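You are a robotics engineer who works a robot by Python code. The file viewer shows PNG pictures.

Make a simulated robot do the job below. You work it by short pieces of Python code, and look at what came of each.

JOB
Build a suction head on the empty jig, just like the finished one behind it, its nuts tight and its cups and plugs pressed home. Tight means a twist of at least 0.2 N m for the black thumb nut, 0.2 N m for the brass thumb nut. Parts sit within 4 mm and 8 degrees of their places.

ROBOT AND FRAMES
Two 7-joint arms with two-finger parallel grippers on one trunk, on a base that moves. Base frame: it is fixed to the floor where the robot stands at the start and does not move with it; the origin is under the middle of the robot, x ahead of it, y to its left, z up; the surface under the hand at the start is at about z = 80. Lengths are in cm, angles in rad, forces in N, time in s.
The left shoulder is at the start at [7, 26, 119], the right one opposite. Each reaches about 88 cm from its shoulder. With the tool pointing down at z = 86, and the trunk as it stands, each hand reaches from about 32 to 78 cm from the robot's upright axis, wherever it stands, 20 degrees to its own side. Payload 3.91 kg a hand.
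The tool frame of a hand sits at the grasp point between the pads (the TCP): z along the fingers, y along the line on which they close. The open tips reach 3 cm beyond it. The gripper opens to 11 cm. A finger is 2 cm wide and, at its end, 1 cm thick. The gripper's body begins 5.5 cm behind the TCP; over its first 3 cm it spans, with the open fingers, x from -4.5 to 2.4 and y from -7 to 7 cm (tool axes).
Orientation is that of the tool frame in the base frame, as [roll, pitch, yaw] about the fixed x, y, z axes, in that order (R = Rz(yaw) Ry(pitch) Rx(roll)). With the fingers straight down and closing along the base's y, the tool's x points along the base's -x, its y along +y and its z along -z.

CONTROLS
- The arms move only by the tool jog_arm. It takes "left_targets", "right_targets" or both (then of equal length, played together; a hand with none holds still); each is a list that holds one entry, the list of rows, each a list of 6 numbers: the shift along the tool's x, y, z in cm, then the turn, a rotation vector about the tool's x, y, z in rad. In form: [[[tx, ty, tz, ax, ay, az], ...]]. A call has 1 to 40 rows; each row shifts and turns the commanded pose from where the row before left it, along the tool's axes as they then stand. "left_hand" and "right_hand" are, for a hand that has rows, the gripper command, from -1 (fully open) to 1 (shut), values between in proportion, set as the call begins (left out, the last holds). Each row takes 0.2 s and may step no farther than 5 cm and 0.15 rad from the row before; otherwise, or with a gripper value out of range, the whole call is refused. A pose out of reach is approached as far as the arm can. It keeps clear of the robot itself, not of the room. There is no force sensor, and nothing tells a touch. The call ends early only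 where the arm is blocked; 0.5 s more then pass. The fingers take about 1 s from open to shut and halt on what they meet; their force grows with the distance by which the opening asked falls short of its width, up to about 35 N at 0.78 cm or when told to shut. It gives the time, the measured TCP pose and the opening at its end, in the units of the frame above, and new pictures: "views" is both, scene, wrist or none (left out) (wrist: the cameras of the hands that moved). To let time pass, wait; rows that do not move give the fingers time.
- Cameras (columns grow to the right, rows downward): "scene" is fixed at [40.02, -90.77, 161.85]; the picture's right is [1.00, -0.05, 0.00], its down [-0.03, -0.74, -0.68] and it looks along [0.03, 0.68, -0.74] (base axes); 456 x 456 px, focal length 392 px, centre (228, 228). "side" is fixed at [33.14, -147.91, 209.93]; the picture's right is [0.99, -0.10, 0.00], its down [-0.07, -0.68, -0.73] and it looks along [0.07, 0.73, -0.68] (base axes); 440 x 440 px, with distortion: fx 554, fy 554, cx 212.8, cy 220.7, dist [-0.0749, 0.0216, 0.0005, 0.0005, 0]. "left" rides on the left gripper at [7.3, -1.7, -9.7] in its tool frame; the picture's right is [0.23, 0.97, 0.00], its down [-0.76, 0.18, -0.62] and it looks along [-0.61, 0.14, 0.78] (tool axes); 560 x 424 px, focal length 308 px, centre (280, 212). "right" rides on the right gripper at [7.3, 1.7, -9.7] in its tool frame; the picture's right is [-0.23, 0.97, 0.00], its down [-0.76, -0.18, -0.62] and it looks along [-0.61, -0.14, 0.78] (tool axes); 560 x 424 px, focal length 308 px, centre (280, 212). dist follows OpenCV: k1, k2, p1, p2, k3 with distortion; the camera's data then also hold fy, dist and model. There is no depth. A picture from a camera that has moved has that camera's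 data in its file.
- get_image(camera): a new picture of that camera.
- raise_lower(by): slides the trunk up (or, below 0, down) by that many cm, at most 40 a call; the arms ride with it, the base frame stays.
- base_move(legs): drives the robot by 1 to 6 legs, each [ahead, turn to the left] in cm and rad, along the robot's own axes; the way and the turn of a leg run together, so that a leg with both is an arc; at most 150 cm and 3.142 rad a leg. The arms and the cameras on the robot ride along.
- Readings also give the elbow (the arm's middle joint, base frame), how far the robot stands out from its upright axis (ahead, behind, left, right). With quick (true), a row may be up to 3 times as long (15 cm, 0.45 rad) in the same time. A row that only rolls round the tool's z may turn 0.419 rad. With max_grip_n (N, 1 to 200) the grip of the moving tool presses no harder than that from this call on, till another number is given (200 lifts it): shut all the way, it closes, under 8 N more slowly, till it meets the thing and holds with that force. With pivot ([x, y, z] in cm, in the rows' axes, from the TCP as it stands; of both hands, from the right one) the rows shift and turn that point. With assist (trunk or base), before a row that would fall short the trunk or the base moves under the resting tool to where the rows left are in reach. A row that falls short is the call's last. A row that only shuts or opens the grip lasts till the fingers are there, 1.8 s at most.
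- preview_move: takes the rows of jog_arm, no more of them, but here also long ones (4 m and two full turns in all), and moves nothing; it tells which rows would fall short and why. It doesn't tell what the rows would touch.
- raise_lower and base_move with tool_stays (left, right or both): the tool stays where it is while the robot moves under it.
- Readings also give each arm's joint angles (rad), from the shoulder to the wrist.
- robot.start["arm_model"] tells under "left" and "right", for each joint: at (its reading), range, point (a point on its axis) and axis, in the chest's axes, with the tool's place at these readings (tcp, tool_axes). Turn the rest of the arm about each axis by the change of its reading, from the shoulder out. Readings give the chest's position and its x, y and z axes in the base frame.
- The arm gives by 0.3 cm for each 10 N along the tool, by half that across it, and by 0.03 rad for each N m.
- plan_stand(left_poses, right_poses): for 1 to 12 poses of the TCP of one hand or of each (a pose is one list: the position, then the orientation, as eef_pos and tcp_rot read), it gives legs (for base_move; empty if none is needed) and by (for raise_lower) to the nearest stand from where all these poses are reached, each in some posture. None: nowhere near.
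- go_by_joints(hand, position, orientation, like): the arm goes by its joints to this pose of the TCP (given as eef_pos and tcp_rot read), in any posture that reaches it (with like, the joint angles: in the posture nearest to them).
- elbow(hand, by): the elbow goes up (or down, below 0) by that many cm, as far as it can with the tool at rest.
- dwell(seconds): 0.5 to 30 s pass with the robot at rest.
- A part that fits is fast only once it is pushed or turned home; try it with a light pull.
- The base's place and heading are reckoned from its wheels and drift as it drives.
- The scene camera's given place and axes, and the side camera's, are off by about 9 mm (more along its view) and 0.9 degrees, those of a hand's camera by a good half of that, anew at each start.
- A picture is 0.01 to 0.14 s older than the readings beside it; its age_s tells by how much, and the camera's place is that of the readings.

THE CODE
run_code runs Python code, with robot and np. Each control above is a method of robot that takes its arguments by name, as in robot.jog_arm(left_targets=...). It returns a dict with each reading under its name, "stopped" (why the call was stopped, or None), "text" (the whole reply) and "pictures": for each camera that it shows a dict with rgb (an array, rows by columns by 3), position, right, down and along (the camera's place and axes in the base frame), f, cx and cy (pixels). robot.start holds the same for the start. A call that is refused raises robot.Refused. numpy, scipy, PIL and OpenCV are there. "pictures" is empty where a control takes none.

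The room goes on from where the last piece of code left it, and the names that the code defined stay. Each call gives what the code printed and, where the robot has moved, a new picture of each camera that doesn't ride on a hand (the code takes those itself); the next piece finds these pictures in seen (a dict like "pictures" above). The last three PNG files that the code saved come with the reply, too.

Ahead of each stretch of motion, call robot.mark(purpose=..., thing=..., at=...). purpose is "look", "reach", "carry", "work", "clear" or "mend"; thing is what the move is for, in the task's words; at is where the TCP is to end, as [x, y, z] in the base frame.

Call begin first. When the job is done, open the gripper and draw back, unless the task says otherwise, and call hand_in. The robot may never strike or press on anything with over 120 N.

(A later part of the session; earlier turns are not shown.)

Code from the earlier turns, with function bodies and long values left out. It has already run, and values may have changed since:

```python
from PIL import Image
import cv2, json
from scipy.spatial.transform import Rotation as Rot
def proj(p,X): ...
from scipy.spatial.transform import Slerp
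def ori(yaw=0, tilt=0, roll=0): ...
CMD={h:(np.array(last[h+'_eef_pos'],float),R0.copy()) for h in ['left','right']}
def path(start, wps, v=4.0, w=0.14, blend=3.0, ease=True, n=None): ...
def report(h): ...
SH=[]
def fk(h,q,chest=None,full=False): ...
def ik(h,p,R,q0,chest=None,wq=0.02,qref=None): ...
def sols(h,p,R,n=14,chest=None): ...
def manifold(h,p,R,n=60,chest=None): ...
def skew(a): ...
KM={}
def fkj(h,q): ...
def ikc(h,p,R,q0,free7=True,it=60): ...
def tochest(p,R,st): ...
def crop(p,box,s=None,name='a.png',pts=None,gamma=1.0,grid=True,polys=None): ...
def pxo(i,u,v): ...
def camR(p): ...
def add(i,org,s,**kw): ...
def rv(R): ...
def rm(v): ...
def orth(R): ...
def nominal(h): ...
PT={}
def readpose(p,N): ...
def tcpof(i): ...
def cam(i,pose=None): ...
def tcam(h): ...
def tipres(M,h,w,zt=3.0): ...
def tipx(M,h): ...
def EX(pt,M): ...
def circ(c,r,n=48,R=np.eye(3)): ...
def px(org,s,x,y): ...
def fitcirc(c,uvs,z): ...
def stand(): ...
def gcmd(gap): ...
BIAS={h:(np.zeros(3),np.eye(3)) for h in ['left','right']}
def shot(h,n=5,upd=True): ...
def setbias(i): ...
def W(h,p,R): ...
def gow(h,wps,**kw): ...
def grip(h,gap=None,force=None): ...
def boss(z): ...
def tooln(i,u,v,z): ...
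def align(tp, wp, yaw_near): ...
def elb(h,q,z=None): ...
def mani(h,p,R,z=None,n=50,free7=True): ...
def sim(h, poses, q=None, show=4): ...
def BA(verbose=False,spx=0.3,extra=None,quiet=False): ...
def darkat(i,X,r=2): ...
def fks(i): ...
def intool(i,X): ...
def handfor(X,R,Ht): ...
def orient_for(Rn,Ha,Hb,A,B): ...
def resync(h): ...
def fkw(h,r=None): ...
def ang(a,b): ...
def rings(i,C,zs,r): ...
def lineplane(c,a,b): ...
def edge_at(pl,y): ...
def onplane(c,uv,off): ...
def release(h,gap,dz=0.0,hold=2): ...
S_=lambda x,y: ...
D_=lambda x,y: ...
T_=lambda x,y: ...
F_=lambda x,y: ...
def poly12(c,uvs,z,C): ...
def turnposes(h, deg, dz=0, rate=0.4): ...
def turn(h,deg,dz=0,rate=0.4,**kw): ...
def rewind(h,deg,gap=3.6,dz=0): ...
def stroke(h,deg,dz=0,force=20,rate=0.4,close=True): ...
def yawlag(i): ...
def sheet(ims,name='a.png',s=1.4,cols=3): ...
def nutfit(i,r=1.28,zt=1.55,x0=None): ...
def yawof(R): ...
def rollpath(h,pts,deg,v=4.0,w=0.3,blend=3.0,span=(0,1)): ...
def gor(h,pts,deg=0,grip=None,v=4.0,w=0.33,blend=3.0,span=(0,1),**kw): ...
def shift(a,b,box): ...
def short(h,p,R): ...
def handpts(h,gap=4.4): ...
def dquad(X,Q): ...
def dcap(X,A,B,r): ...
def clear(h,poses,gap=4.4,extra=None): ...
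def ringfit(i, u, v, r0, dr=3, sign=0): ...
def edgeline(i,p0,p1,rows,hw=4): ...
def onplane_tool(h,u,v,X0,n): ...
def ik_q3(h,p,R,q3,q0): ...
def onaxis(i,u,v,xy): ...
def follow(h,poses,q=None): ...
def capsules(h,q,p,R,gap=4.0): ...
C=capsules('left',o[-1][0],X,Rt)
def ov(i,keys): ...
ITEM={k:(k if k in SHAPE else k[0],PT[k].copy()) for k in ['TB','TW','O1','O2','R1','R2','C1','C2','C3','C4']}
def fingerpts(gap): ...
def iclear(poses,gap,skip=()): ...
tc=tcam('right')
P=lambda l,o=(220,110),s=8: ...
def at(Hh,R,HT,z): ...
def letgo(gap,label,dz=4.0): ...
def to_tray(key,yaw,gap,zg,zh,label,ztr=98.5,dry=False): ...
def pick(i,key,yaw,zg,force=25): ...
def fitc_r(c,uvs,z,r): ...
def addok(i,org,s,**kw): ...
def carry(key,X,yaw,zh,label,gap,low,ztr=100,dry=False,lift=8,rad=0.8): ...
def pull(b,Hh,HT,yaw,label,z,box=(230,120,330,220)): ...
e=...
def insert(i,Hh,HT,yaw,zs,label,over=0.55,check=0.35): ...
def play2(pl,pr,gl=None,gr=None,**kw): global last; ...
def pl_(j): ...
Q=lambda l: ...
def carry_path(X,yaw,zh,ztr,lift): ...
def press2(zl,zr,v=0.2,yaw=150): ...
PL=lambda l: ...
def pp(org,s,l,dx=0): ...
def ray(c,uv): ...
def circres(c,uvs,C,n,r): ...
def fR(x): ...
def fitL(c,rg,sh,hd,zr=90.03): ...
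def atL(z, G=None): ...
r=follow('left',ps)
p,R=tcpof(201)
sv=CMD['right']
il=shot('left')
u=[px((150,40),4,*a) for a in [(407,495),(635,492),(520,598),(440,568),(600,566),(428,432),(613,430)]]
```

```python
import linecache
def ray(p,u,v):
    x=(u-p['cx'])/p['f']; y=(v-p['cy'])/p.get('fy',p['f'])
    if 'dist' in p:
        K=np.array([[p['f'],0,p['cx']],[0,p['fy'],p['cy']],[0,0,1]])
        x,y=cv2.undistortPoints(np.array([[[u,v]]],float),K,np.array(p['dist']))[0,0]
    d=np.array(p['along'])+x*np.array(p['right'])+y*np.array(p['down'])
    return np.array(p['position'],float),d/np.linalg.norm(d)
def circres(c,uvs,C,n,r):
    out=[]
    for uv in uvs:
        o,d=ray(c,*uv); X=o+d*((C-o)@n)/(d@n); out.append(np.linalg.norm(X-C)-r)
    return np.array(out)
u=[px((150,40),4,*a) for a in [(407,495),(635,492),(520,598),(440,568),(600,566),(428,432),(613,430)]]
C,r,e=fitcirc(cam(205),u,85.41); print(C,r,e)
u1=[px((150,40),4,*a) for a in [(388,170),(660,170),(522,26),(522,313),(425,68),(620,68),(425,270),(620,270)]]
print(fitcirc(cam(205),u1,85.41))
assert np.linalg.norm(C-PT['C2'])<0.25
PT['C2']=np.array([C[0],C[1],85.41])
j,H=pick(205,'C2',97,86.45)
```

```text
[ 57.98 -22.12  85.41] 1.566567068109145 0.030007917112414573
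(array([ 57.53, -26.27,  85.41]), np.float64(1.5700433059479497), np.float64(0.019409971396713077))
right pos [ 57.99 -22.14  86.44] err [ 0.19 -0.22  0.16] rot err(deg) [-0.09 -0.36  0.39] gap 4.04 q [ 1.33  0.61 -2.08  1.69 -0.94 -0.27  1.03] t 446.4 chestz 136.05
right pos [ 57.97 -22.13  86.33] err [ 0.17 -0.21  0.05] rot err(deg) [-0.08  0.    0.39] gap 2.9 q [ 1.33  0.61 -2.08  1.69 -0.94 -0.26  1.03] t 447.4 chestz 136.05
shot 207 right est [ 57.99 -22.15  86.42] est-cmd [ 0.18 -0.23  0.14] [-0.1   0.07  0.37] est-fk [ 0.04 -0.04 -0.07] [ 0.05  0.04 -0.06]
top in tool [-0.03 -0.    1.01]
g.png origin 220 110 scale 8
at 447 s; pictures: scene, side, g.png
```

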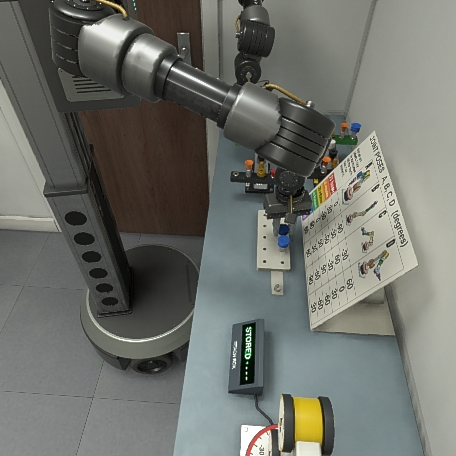

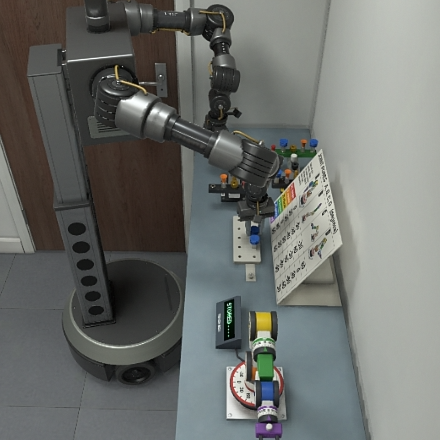

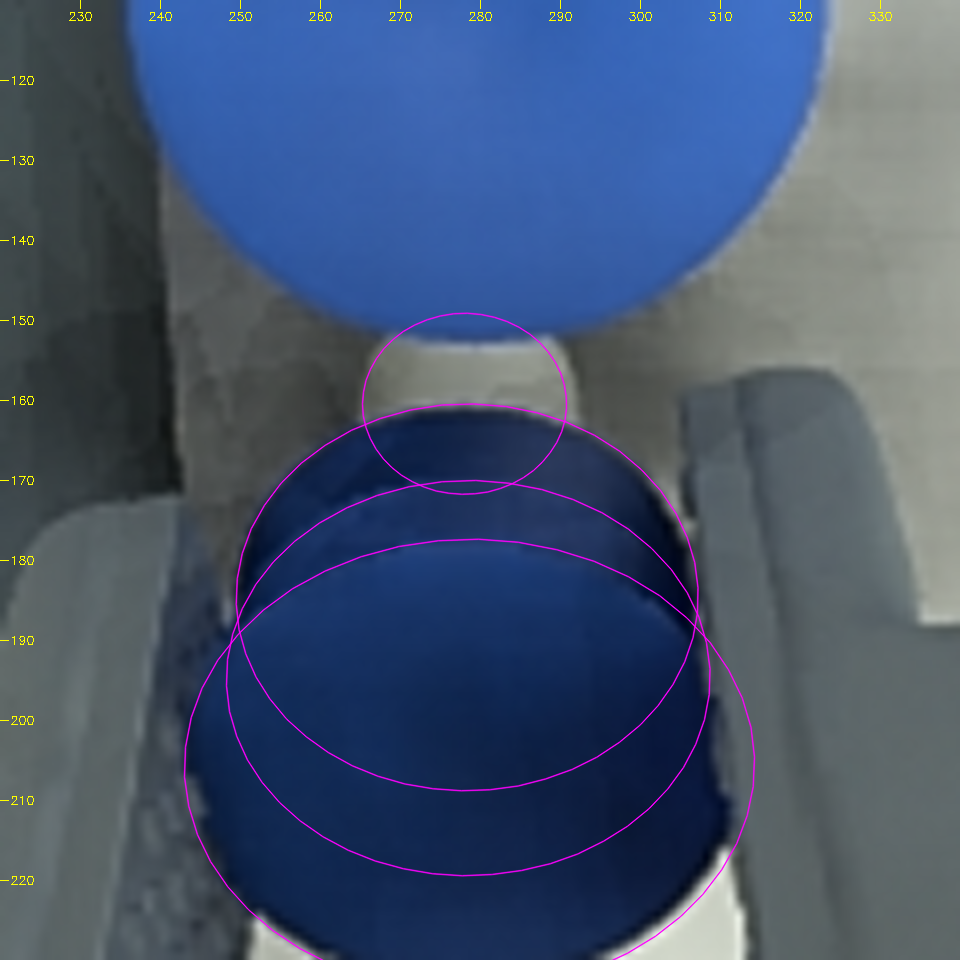

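```python
PT['C1']=np.array([57.54,-26.28,85.41]); ITEM['C1']=('C',PT['C1'].copy())
carry('C2',(60.38,-6.83),152,97.8,'blue cup to the black bar',2.9,6.4,ztr=100.3,dry=True)
iclear([(np.array([60.38,-6.83,z]),ori(152)) for z in (97.8,96.5,95.25,94.9)],2.9,skip=('C2',))
iclear([(np.array([60.38,-6.83,z]),ori(152)) for z in (97.8,96.5,95.25)],4.0,skip=('C2',))
clear('right',[(np.array([60.38,-6.83,z]),ori(152)) for z in (97.8,96.5,95.25)],4.0)
```

```text
{'sign': (4.4, 0, [1.0, -2.45, 3.0]), 'modelK': (4.0, 13, [1.0, -2.45, 3.0])}
items {}
0 [ 57.8  -21.92  86.78] q [ 1.34  0.61 -2.08  1.7  -0.95 -0.26  1.04] elbow [ 52.75 -40.48 127.02] m 0.49 j3 e 0.00
13 [60.3  -6.73 97.7 ] q [ 1.58  0.26 -2.04  1.7  -1.11 -0.05  0.45] elbow [ 57.35 -27.41 134.95] m 0.36 j5 e 0.00
elbow y range -41.754985129267126 -27.409279065818275
held part {'bKP4': 1.25}
items {}
items {}
{'modelK': (3.4, 2, [1.0, -3.6, 0.5])}
at 447 s; pictures: none, as the robot has not moved
```

```python
i=carry('C2',(60.38,-6.83),152,97.8,'blue cup to the black bar',2.9,6.4,ztr=100.3)
```

```text
{'sign': (4.4, 0, [1.0, -2.45, 3.0]), 'modelK': (4.0, 13, [1.0, -2.45, 3.0])}
items {}
0 [ 57.8  -21.92  86.78] q [ 1.34  0.61 -2.08  1.7  -0.95 -0.26  1.04] elbow [ 52.75 -40.48 127.02] m 0.49 j3 e 0.00
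13 [60.3  -6.73 97.7 ] q [ 1.58  0.26 -2.04  1.7  -1.11 -0.05  0.45] elbow [ 57.35 -27.41 134.95] m 0.36 j5 e 0.00
elbow y range -41.754985129267126 -27.409279065818275
held part {'bKP4': 1.25}
right pos [60.4  -6.97 97.79] err [ 0.1  -0.24  0.09] rot err(deg) [-0.24 -0.13  0.15] gap 2.9 q [ 1.59  0.26 -2.04  1.71 -1.11 -0.04  0.46] t 450.7 chestz 135.83
shot 208 right est [60.48 -6.96 97.85] est-cmd [ 0.18 -0.23  0.15] [-0.25 -0.12  0.21] est-fk [ 0.12 -0.08 -0.02] [-0.12  0.01  0.07]
a.png origin 150 20 scale 4
b.png origin 220 110 scale 8
at 451 s; pictures: scene, side, a.png, b.png
```

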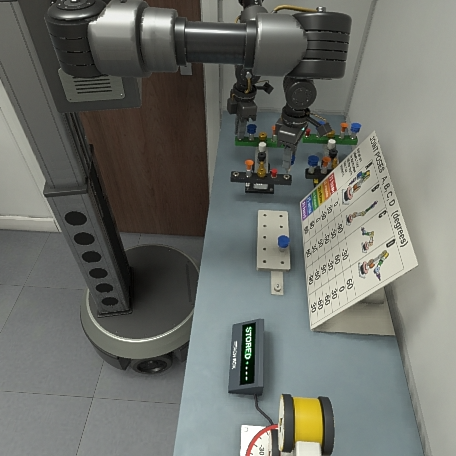

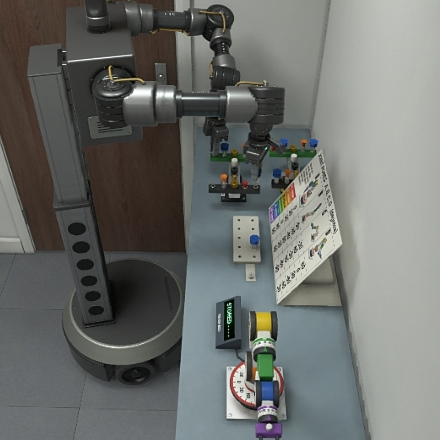

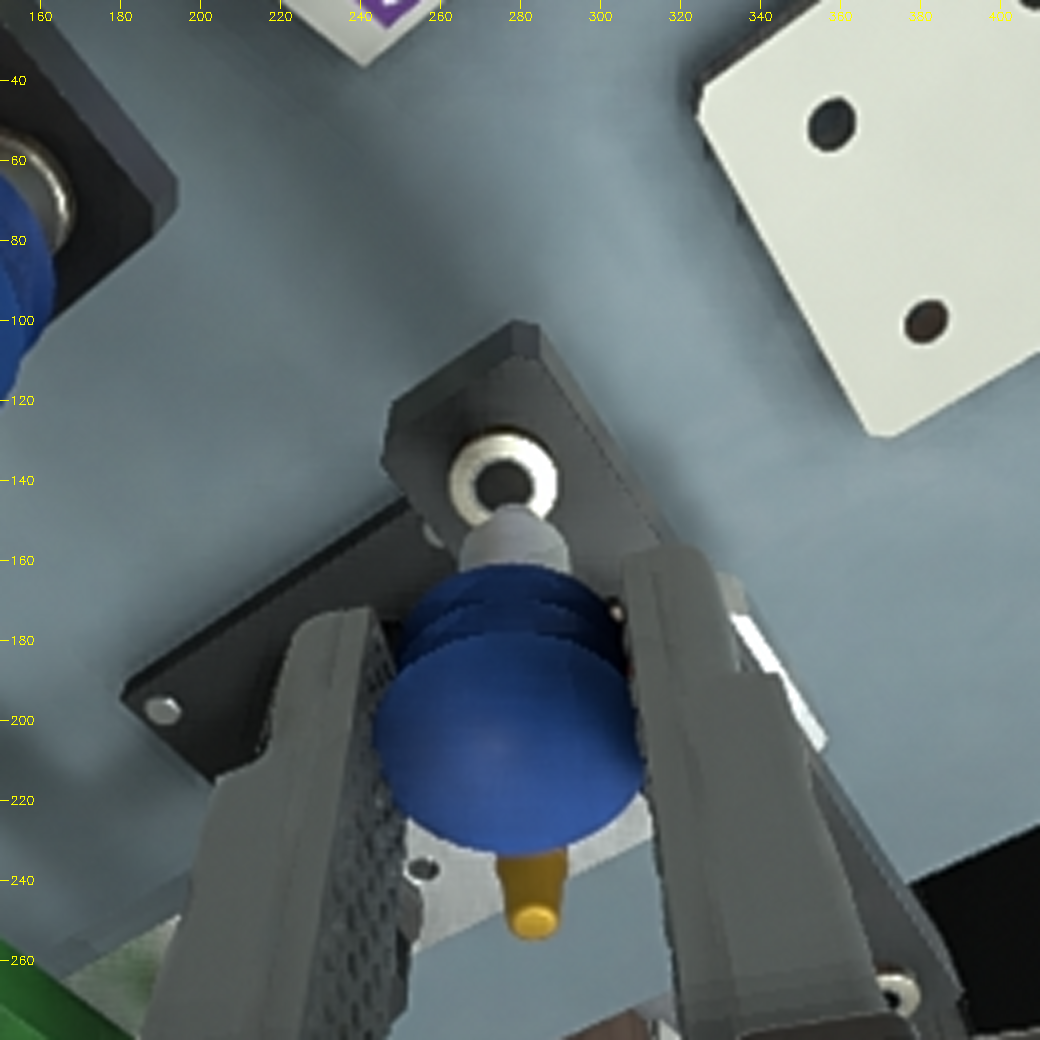

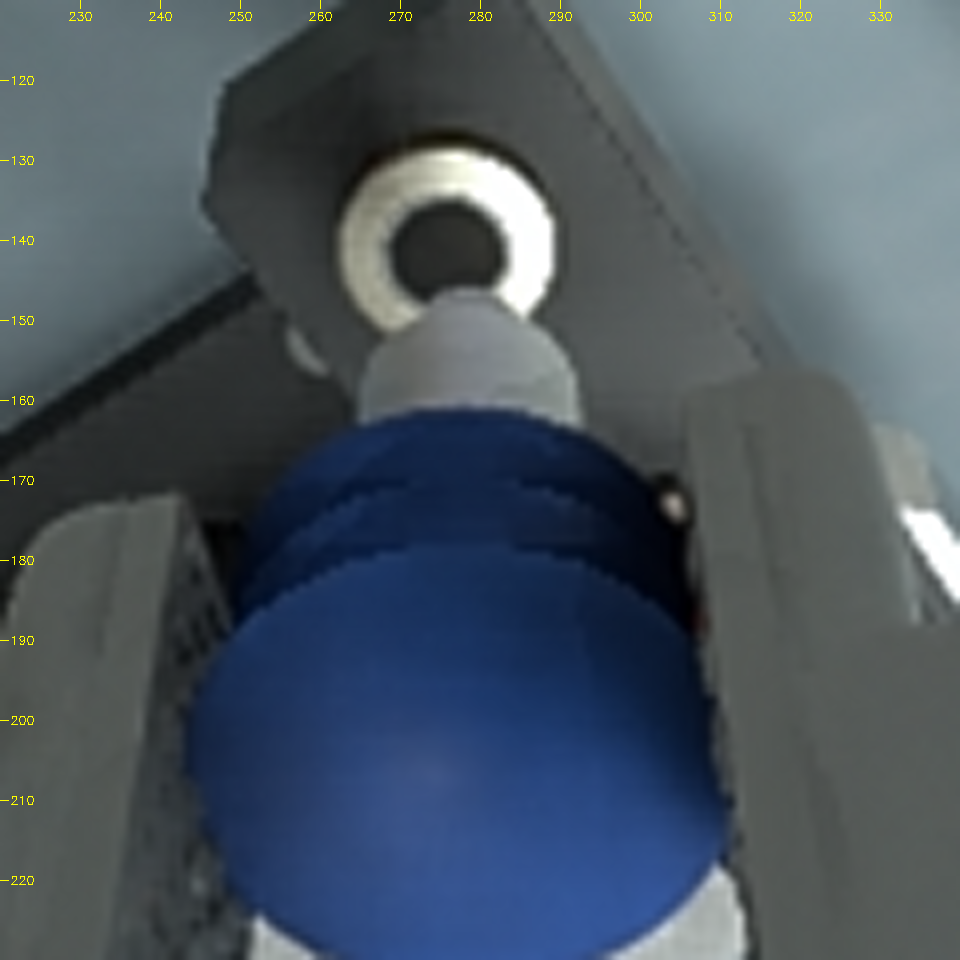

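```python
c=cam(208)
hole=fitc_r(c,P([(391,252),(408,213),(450,197),(492,215),(507,252),(405,288)]),90.03,0.435)
ring=fitc_r(c,P([(339,245),(370,172),(448,146),(523,172),(556,245),(535,308),(368,315)]),89.95,0.873)
print('hole',hole,'ring',ring)
print('stem',fitc_r(tc,P([(425,312),(443,293),(468,286),(495,293),(514,312)]),6.4,0.4))
print('body',fitc_r(tc,P([(361,400),(375,358),(405,328),(535,328),(566,360),(579,400)]),5.2,0.74))
print('top',fitcirc(tc,P([(187,745),(215,660),(300,585),(400,550),(480,543),(580,565),(660,618),(725,820),(680,895),(260,915),(200,820)]),1.01))
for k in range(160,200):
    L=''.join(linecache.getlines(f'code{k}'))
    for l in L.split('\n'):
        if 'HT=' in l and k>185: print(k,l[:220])
```

```text
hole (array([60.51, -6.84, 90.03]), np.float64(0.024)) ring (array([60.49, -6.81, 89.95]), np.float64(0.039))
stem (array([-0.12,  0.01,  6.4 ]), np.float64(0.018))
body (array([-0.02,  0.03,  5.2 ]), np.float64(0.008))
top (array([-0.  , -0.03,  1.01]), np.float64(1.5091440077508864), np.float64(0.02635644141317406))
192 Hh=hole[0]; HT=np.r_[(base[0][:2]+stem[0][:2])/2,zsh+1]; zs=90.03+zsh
at 451 s; pictures: none, as the robot has not moved
```

```python
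Hh=np.array([60.50,-6.83,90.03]); HT=np.array([-0.04,0.02,6.2]); zs=95.24
a,b=insert(208,Hh,HT,152,zs,'blue cup',over=None,check=0.4)
crop(a,(220,110,340,230),8,'b.png')
```

```text
right pos [60.49 -6.68 95.54] err [ 0.12 -0.08  0.05] rot err(deg) [-0.49 -0.25  0.37] gap 2.9 q [ 1.54  0.25 -2.06  1.66 -1.09 -0.07  0.43] t 453.2 chestz 135.82
shot 209 right est [60.52 -6.71 95.58] est-cmd [ 0.15 -0.11  0.09] [-0.49 -0.23  0.39] est-fk [0.13 0.02 0.01] [0.08 0.03 0.03]
entry error -0.06
a.png origin 180 60 scale 5
b.png origin 220 110 scale 8
at 453 s; pictures: scene, side, a.png, b.png
```

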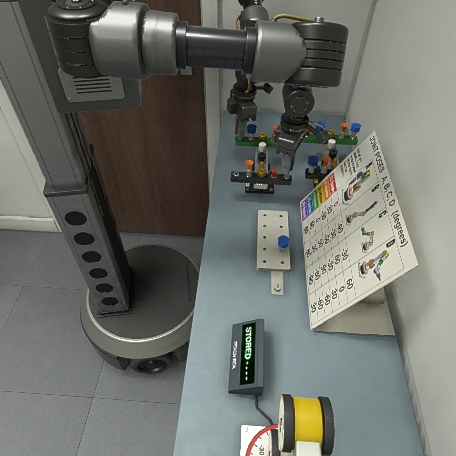

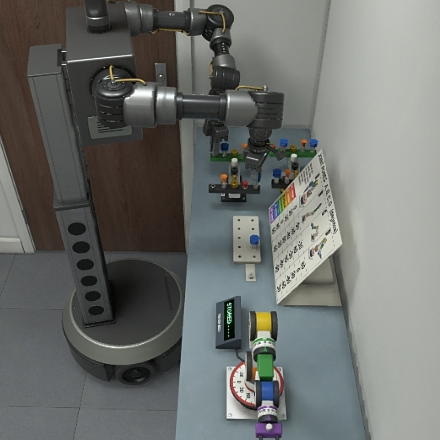

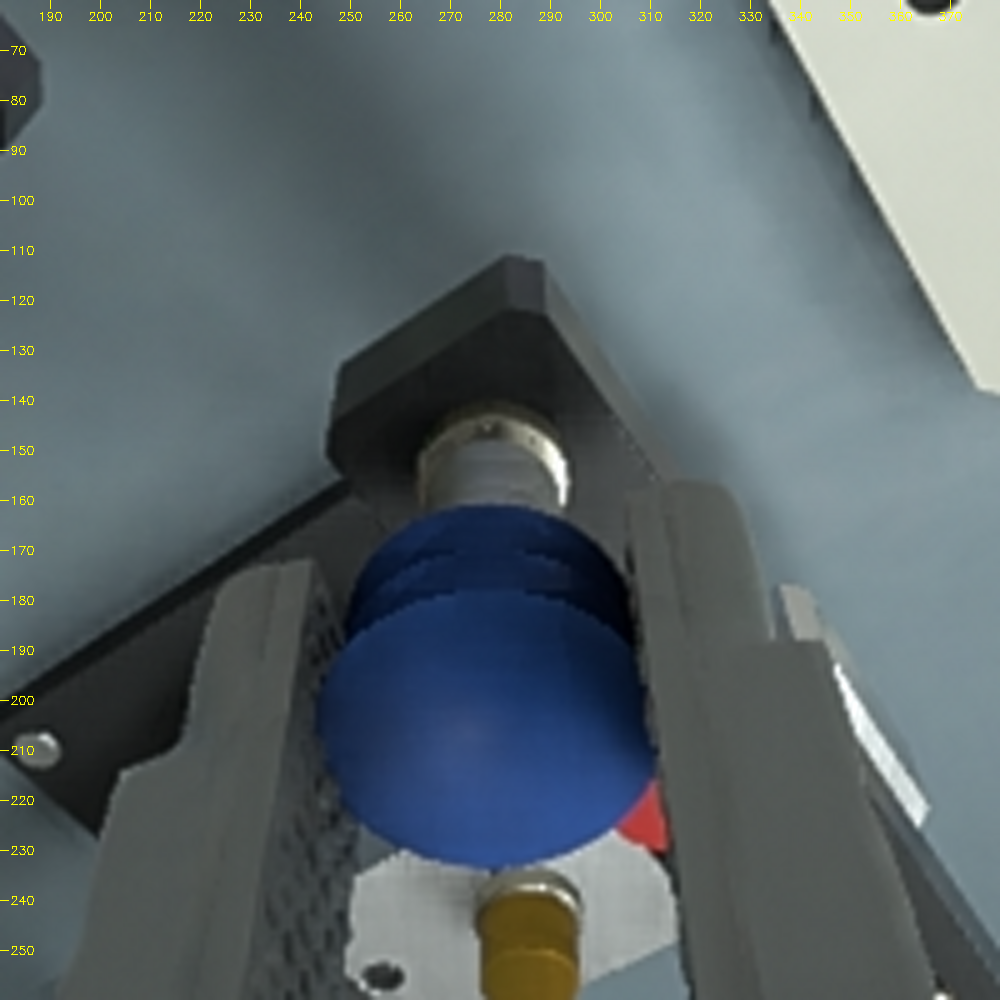

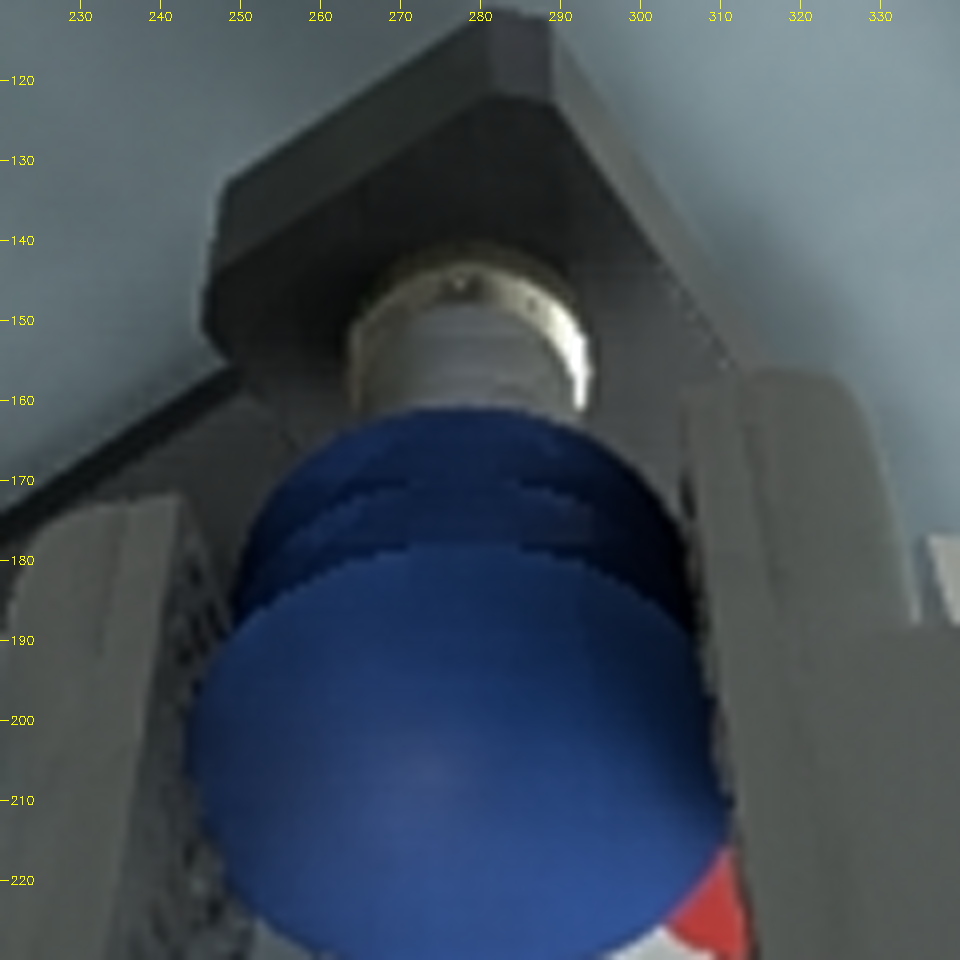

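```python
robot.mark(purpose='work',thing='press the blue cup home',at=[60.5,-6.8,95.2])
il,b=press2(91.4,zs-0.7,v=0.25,yaw=152)
print('stop at',tcpof(b)[0][2].round(2),'force',round((tcpof(b)[0][2]-SH[b]['cmd'][0][2]-0.1)/0.03))
a_=crop(a,(245,125,315,195),10,None,gamma=0.7); b_=crop(b,(245,125,315,195),10,None,gamma=0.7); Image.fromarray(np.hstack([a_,b_])).save('a.png')
```

```text
left pos [48.19 12.31 93.95] err [ 0.02 -0.06  1.2 ] rot err(deg) [ 0.19 -0.33  0.26] gap 1.44 q [ 1.45  0.14 -2.    1.84 -1.17 -0.16  0.28] t 455.0 chestz 135.88
right pos [60.44 -6.82 95.14] err [ 0.07 -0.22  0.75] rot err(deg) [-0.03 -0.5   0.42] gap 2.9 q [ 1.53  0.25 -2.06  1.65 -1.07 -0.08  0.41] t 455.0 chestz 135.88
shot 210 left est [48.24 12.34 93.93] est-cmd [ 0.07 -0.02  1.18] [ 0.22 -0.36  0.28] est-fk [-0.04 -0.05  0.08] [ 0.08 -0.12 -0.12]
shot 211 right est [60.46 -6.76 95.15] est-cmd [ 0.1  -0.17  0.76] [-0.08 -0.47  0.45] est-fk [-0.05 -0.02  0.08] [ 0.05 -0.19  0.11]
stop at 95.15 force 22
at 455 s; pictures: scene, side, a.png
```

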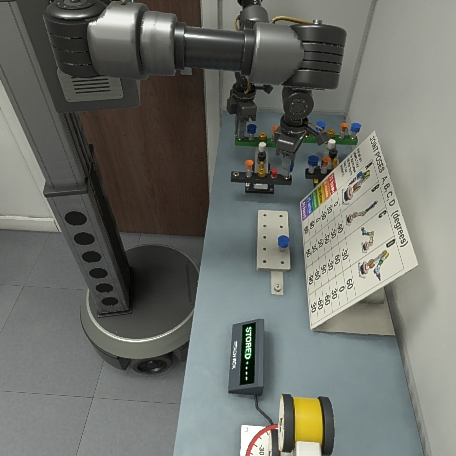

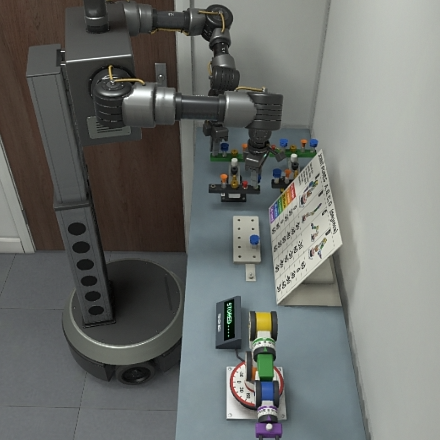

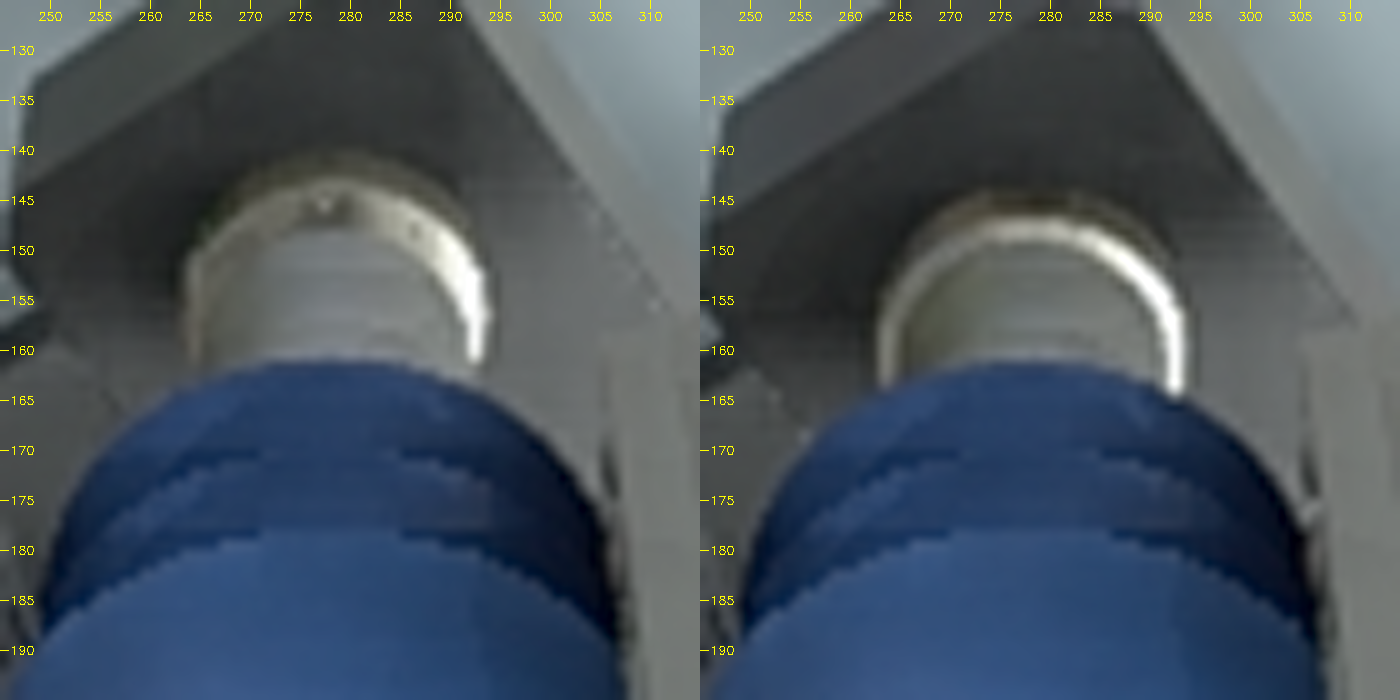

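```python
robot.mark(purpose='work',thing='light pull on the blue cup',at=[60.5,-6.8,95.5])
il,k=press2(92.08,zs+0.3,v=0.45,yaw=152)
print('rose',(tcpof(k)[0][2]-tcpof(b)[0][2]).round(2))
a_=crop(b,(245,125,315,195),10,None,gamma=0.7); b_=crop(k,(245,125,315,195),10,None,gamma=0.7); Image.fromarray(np.hstack([a_,b_])).save('a.png')
```

```text
left pos [48.24 12.34 93.94] err [ 0.07 -0.03  0.51] rot err(deg) [ 0.04 -0.02  0.26] gap 1.44 q [ 1.45  0.14 -2.    1.85 -1.17 -0.15  0.28] t 456.1 chestz 135.88
right pos [60.48 -6.77 95.19] err [ 0.11 -0.17 -0.2 ] rot err(deg) [-0.15 -0.11  0.42] gap 2.9 q [ 1.54  0.25 -2.05  1.66 -1.08 -0.07  0.42] t 456.1 chestz 135.88
shot 212 left est [48.27 12.41 93.91] est-cmd [0.1  0.04 0.48] [0.06 0.01 0.29] est-fk [ 0.19 -0.01 -0.09] [-0.04 -0.06 -0.02]
shot 213 right est [60.43 -6.76 95.23] est-cmd [ 0.06 -0.16 -0.16] [-0.19 -0.12  0.49] est-fk [ 0.03 -0.03 -0.19] [0.01 0.13 0.07]
rose 0.08
at 456 s; pictures: scene, side, a.png
```

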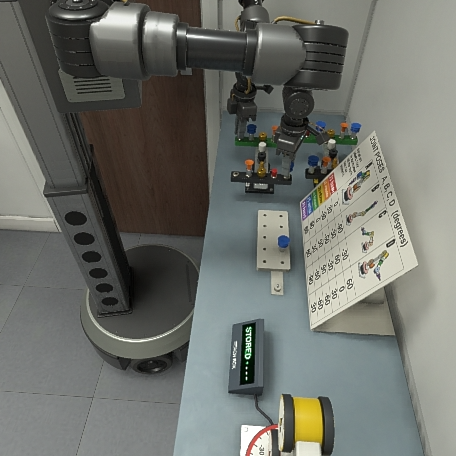

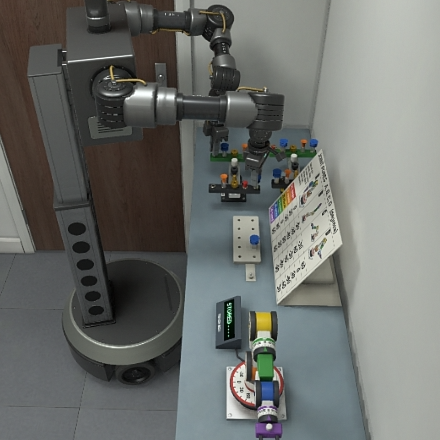

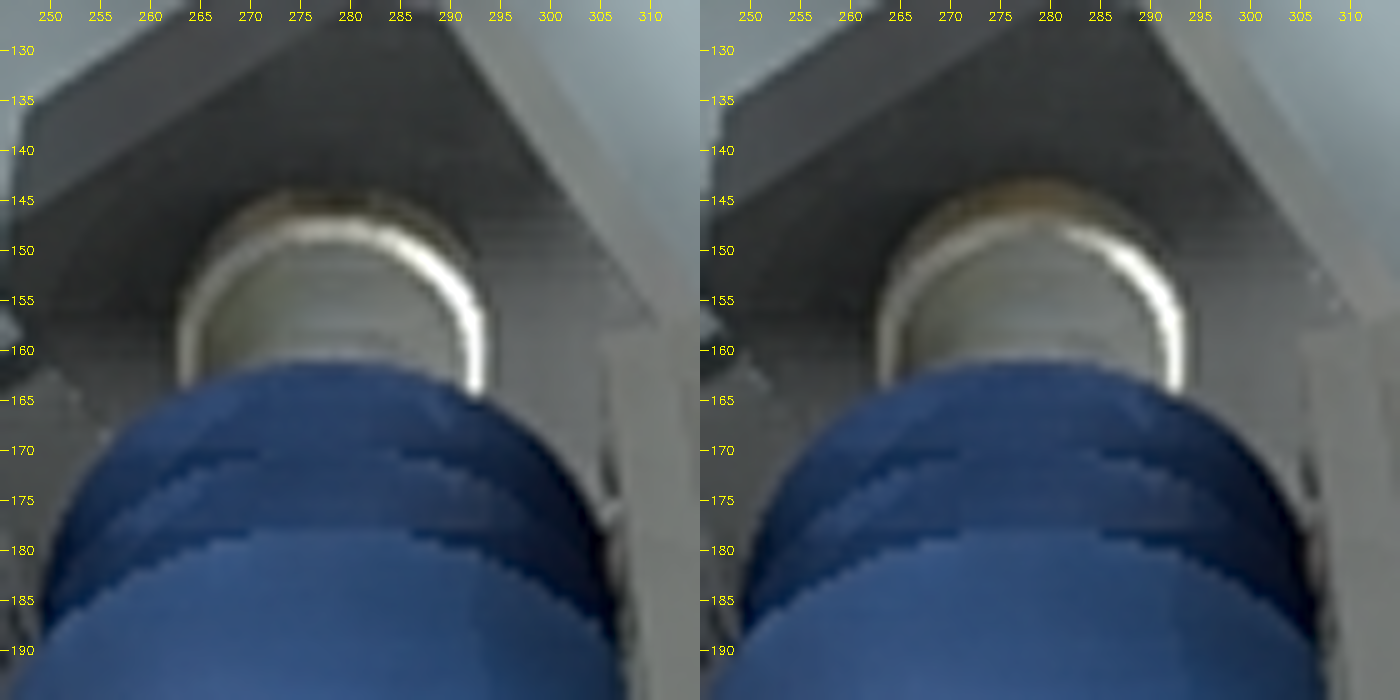

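```python
ITEM['C2']=('C',np.array([60.45,-6.8,94.22]))
p,R=CMD['left']
for g in (2.4,3.0,4.0):
    t,Q=tcpof(212); print(g); iclear([(t+[0,0,dz],Q) for dz in (0,0.5,1,2,3,4,5)],g,skip=('R2',))
for yw in (160,172,185,196):
    Rg=ori(yw)
    wps=[(p+[0,0,5.3],R),W('left',(62.65,10.62,99.8),Rg),W('left',(62.65,10.62,95.25),Rg)]
    ps=path(CMD['left'],wps,v=3.6,w=0.147,blend=1.0)
    r=follow('left',ps); print(yw,len(ps),[round(elb('left',q)[3][1],1) for q,e in r],r[-1][0],max(e for q,e in r))
    iclear([(np.array([62.65,10.62,z]),Rg) for z in (99,97,96,95.25)],4.2,skip=('C4',)); clear('left',ps,4.2)
print(KM['left']['rg'])
```

```text
2.4
items {'C3': (0.79, 0), 'bGP1': (0.75, 0), 'bGP2': (1.06, 0)}
3.0
items {'C3': (0.79, 0), 'bGP1': (0.75, 0), 'bGP2': (1.06, 0)}
4.0
items {'C3': (0.88, 0), 'bGP1': (0.76, 0), 'bGP2': (1.1, 0)}
160 9 [np.float64(33.9), np.float64(34.2), np.float64(33.7), np.float64(32.8), np.float64(31.6), np.float64(30.2), np.float64(28.9), np.float64(28.5), np.float64(28.2)] [ 1.53 -0.01 -2.1   1.31 -1.05  0.08 -0.68] 0.004996131902853681
items {}
{'modelG': (3.8, 8, [1.0, -3.1, 3.0])}
172 9 [np.float64(33.9), np.float64(34.1), np.float64(33.8), np.float64(32.9), np.float64(31.8), np.float64(30.4), np.float64(29.1), np.float64(28.6), np.float64(28.4)] [ 1.52 -0.01 -2.07  1.31 -1.07  0.07 -0.48] 0.009485282697823288
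items {}
{'modelG': (4.3, 8, [1.0, -3.1, 3.0])}
185 9 [np.float64(33.9), np.float64(34.1), np.float64(33.9), np.float64(33.1), np.float64(32.0), np.float64(30.6), np.float64(29.3), np.float64(28.8), np.float64(28.6)] [ 1.5  -0.   -2.05  1.3  -1.09  0.05 -0.27] 0.009485282697823288
items {}
{'modelG': (4.9, 8, [1.0, -2.1, 3.0])}
196 9 [np.float64(33.9), np.float64(34.1), np.float64(33.9), np.float64(33.2), np.float64(32.1), np.float64(30.7), np.float64(29.4), np.float64(29.0), np.float64(28.7)] [ 1.49  0.   -2.03  1.29 -1.11  0.04 -0.09] 0.009485282697823288
items {'O2': (1.22, 1)}
{'modelG': (5.2, 8, [1.0, -2.1, 3.0])}
[[-1.15  2.97]
 [-0.4   2.57]
 [-2.57  2.57]
 [ 0.03  2.51]
 [-1.47  1.47]
 [-2.01  2.01]
 [-3.    3.  ]]
at 456 s; pictures: none, as the robot has not moved
```

```python
pL,RL=CMD['left']; pR,RR=CMD['right']
RgL=ori(180); Rg=ori(97); T=PT['C1']
BIAS['right']=(np.array([0.17,-0.21,0.16]),np.eye(3))
l1=[(pL,RL)]+path((pL,RL),[(pL+[0,0,5.2],RL)],v=2.5); r1=[(pR,RR)]+path((pR,RR),[(pR+[0,0,4.0],RR)],v=2.5,n=len(l1)-1)
mid=np.array([T[0],T[1],97.5]); d=mid-r1[-1][0]; d[2]=0; d/=np.linalg.norm(d)
r2=path(r1[-1],[(np.array([pR[0],pR[1],100.0])+d*2,RR),W('right',mid-d*3+[0,0,2],Rg),W('right',(T[0],T[1],91.8),Rg),W('right',(T[0],T[1],90.3),Rg)],v=3.6,w=0.147)
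l2=path(l1[-1],[W('left',(55,11.5,99.9),Slerp([0,1],Rot.from_matrix([RL,RgL]))(0.5).as_matrix()),W('left',(62.65,10.62,99.2),RgL)],v=3.0,w=0.1,n=len(r2))
print(len(l1),len(r1),len(l2),len(r2))
clear('right',r1+r2,4.0); iclear(r1+r2,4.0,skip=('C2',)); iclear(r2,4.0); sim('right',r1+r2,show=100)
dn=[(np.array([T[0],T[1],z]),Rg) for z in np.linspace(90.3,86.45,10)]; iclear(dn,4.0); clear('right',dn,4.0)
clear('left',l1+l2,4.3); iclear([(p+BIAS['left'][0],R) for p,R in l1+l2],4.3,skip=('R2',))
print(max(elb('left',q)[3][1] for q,e in follow('left',l1+l2)))
```

```text
5 5 12 12
{'sign': (5.6, 16, [1.0, -3.0, 3.0]), 'modelK': (3.3, 1, [1.0, -3.0, 3.0])}
items {}
items {}
0 [60.37 -6.6  95.39] q [ 1.54  0.25 -2.05  1.65 -1.08 -0.07  0.43] elbow [ 57.3  -27.08 133.15] m 0.39 j5 e 0.00
16 [ 57.37 -26.07  90.14] q [ 1.41  0.74 -2.07  1.81 -1.   -0.25  1.01] elbow [ 51.08 -44.64 129.62] m 0.47 j5 e 0.00
elbow y range -44.8363923736495 -27.084832597319913
items {'C1': (0.42, 9)}
{'sign': (3.6, 9, [1.0, -3.0, 3.0])}
{}
items {'C3': (0.97, 0), 'bGP1': (0.88, 0), 'bGP2': (1.21, 0)}
34.26122097493634
at 456 s; pictures: none, as the robot has not moved
```

```python
robot.mark(purpose='clear',thing='blue cup and red plug',at=[60.5,-6.8,99.5])
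play2(l1,r1,gl=gcmd(4.3),gr=gcmd(4.0))
robot.mark(purpose='reach',thing='last blue cup (left hand: far cup on the green bar)',at=[57.5,-26.3,86.5])
play2(l2,r2)
i=shot('right'); crop(i,(150,40,410,300),4,'a.png',polys=ov(i,['C1']))
il=shot('left'); crop(il,(0,0,560,424),2,'b.png',polys=[proj(cam(il),circ([62.65,10.62,94.22],1.57))])
```

```text
left pos [48.22 12.43 99.23] err [0.05 0.06 0.6 ] rot err(deg) [ 0.04 -0.02  0.26] gap 4.34 q [ 1.55  0.15 -1.94  1.96 -1.23 -0.07  0.38] t 457.9 chestz 135.58
right pos [60.48 -6.9  99.48] err [ 0.11 -0.3   0.09] rot err(deg) [-0.15 -0.24  0.14] gap 3.98 q [ 1.64  0.26 -2.04  1.74 -1.11 -0.01  0.48] t 457.9 chestz 135.58
left pos [62.58 10.63 99.2 ] err [0.   0.03 0.56] rot err(deg) [0.15 0.11 0.5 ] gap 4.34 q [ 1.58  0.02 -2.02  1.38 -1.14  0.09 -0.3 ] t 460.7 chestz 136.23
right pos [ 57.6  -26.29  90.17] err [ 0.23 -0.22  0.03] rot err(deg) [-0.19  0.13  0.21] gap 3.98 q [ 1.42  0.73 -2.11  1.8  -0.97 -0.24  1.01] t 460.7 chestz 136.23
shot 214 right est [ 57.63 -26.29  90.25] est-cmd [ 0.26 -0.22  0.11] [-0.14  0.04  0.18] est-fk [0.08 0.01 0.05] [-0.   -0.08  0.04]
a.png origin 150 40 scale 4
shot 215 left est [62.68 10.68 99.12] est-cmd [0.1  0.08 0.48] [0.2  0.13 0.54] est-fk [ 0.11  0.05 -0.04] [-0.03 -0.    0.07]
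b.png origin 0 0 scale 2
at 461 s; pictures: scene, side, a.png, b.png
```

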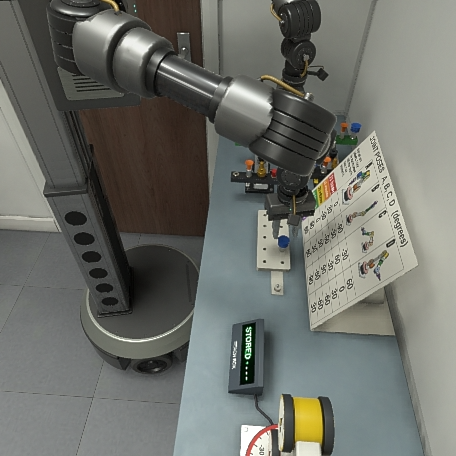

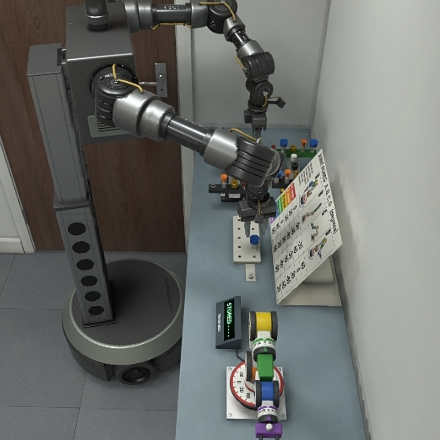

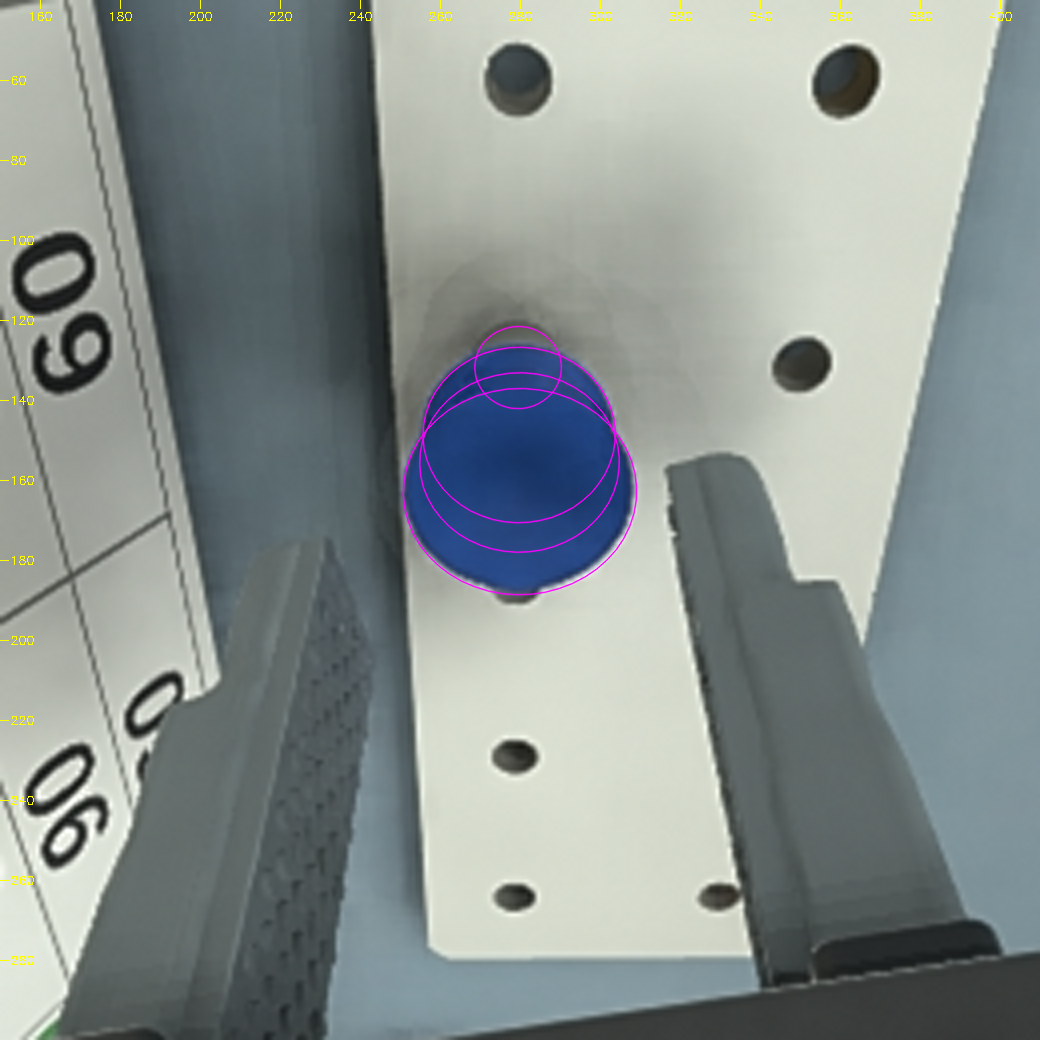

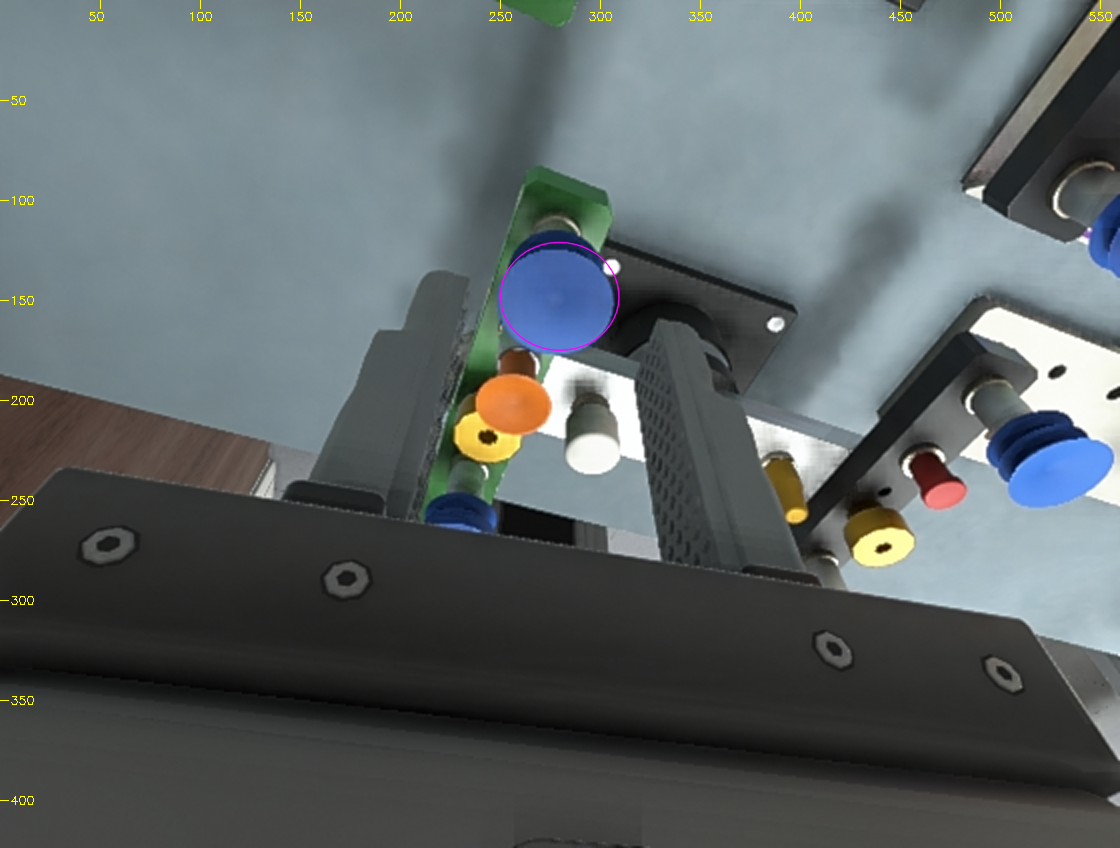

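```python
u=[px((150,40),4,*a) for a in [(405,490),(633,487),(520,589),(440,563),(598,561),(428,430),(611,428)]]
C,r,e=fitcirc(cam(214),u,85.41); print(C,r,e); assert np.linalg.norm(C-PT['C1'])<0.2
PT['C1']=np.array([C[0],C[1],85.41])
u=[px((0,0),2,*a) for a in [(499,298),(616,300),(558,352),(558,245),(517,337),(599,338),(516,260),(600,261)]]
C4,r,e=fitcirc(cam(215),u,94.22); print(C4,r,e); assert np.linalg.norm(C4[:2]-[62.65,10.62])<0.25
setbias(214); setbias(215)
G4=np.array([C4[0],C4[1],0]); 
def atL(z): return (np.array([G4[0],G4[1],z]),RgL)
T=PT['C1']
pl=path(CMD['left'],[W('left',*atL(95.25))],v=1.5); pr=path(CMD['right'],[W('right',(T[0],T[1],86.45),ori(97))],v=1.5)
robot.mark(purpose='reach',thing='last blue cup (left hand: far cup on the green bar)',at=[57.5,-26.3,86.5])
play2(pl,pr)
play2([CMD['left']],[CMD['right']],gl=1,gr=1,max_grip_n=25)
j=shot('right'); H=intool(j,T); print('top in tool',H); crop(j,(220,110,340,230),8,'a.png',polys=ov(j,['C1']))
il=shot('left'); crop(il,(0,0,560,424),2,'b.png')
```

```text
[ 57.54 -26.31  85.41] 1.531720349555895 0.01571982483876022
[62.57 10.64 94.22] 1.5684342647953853 0.021541621187026738
left pos [62.46 10.58 95.2 ] err [-0.01  0.02  0.43] rot err(deg) [-0.18  0.14  0.19] gap 4.34 q [ 1.51  0.01 -2.05  1.32 -1.09  0.06 -0.35] t 462.2 chestz 136.23
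right pos [ 57.53 -26.35  86.54] err [ 0.24 -0.26  0.2 ] rot err(deg) [-0.21  0.18  0.38] gap 3.98 q [ 1.34  0.7  -2.11  1.71 -0.9  -0.26  0.95] t 462.2 chestz 136.23
left pos [62.46 10.6  95.23] err [-0.01  0.04  0.46] rot err(deg) [-0.06  0.25  0.14] gap 2.94 q [ 1.51  0.   -2.05  1.31 -1.09  0.06 -0.35] t 463.1 chestz 136.23
right pos [ 57.52 -26.34  86.57] err [ 0.23 -0.25  0.23] rot err(deg) [-0.21  0.18  0.38] gap 2.88 q [ 1.34  0.7  -2.11  1.71 -0.9  -0.26  0.95] t 463.1 chestz 136.23
shot 216 right est [ 57.5  -26.24  86.59] est-cmd [ 0.21 -0.15  0.25] [-0.18  0.18  0.43] est-fk [0.13 0.02 0.11] [-0.    0.   -0.06]
top in tool [ 0.08 -0.04  1.18]
a.png origin 220 110 scale 8
shot 217 left est [62.58 10.63 95.24] est-cmd [0.11 0.07 0.48] [-0.06  0.2   0.19] est-fk [ 0.17 -0.09  0.03] [-0.12 -0.05  0.  ]
b.png origin 0 0 scale 2
at 463 s; pictures: scene, side, a.png, b.png
```

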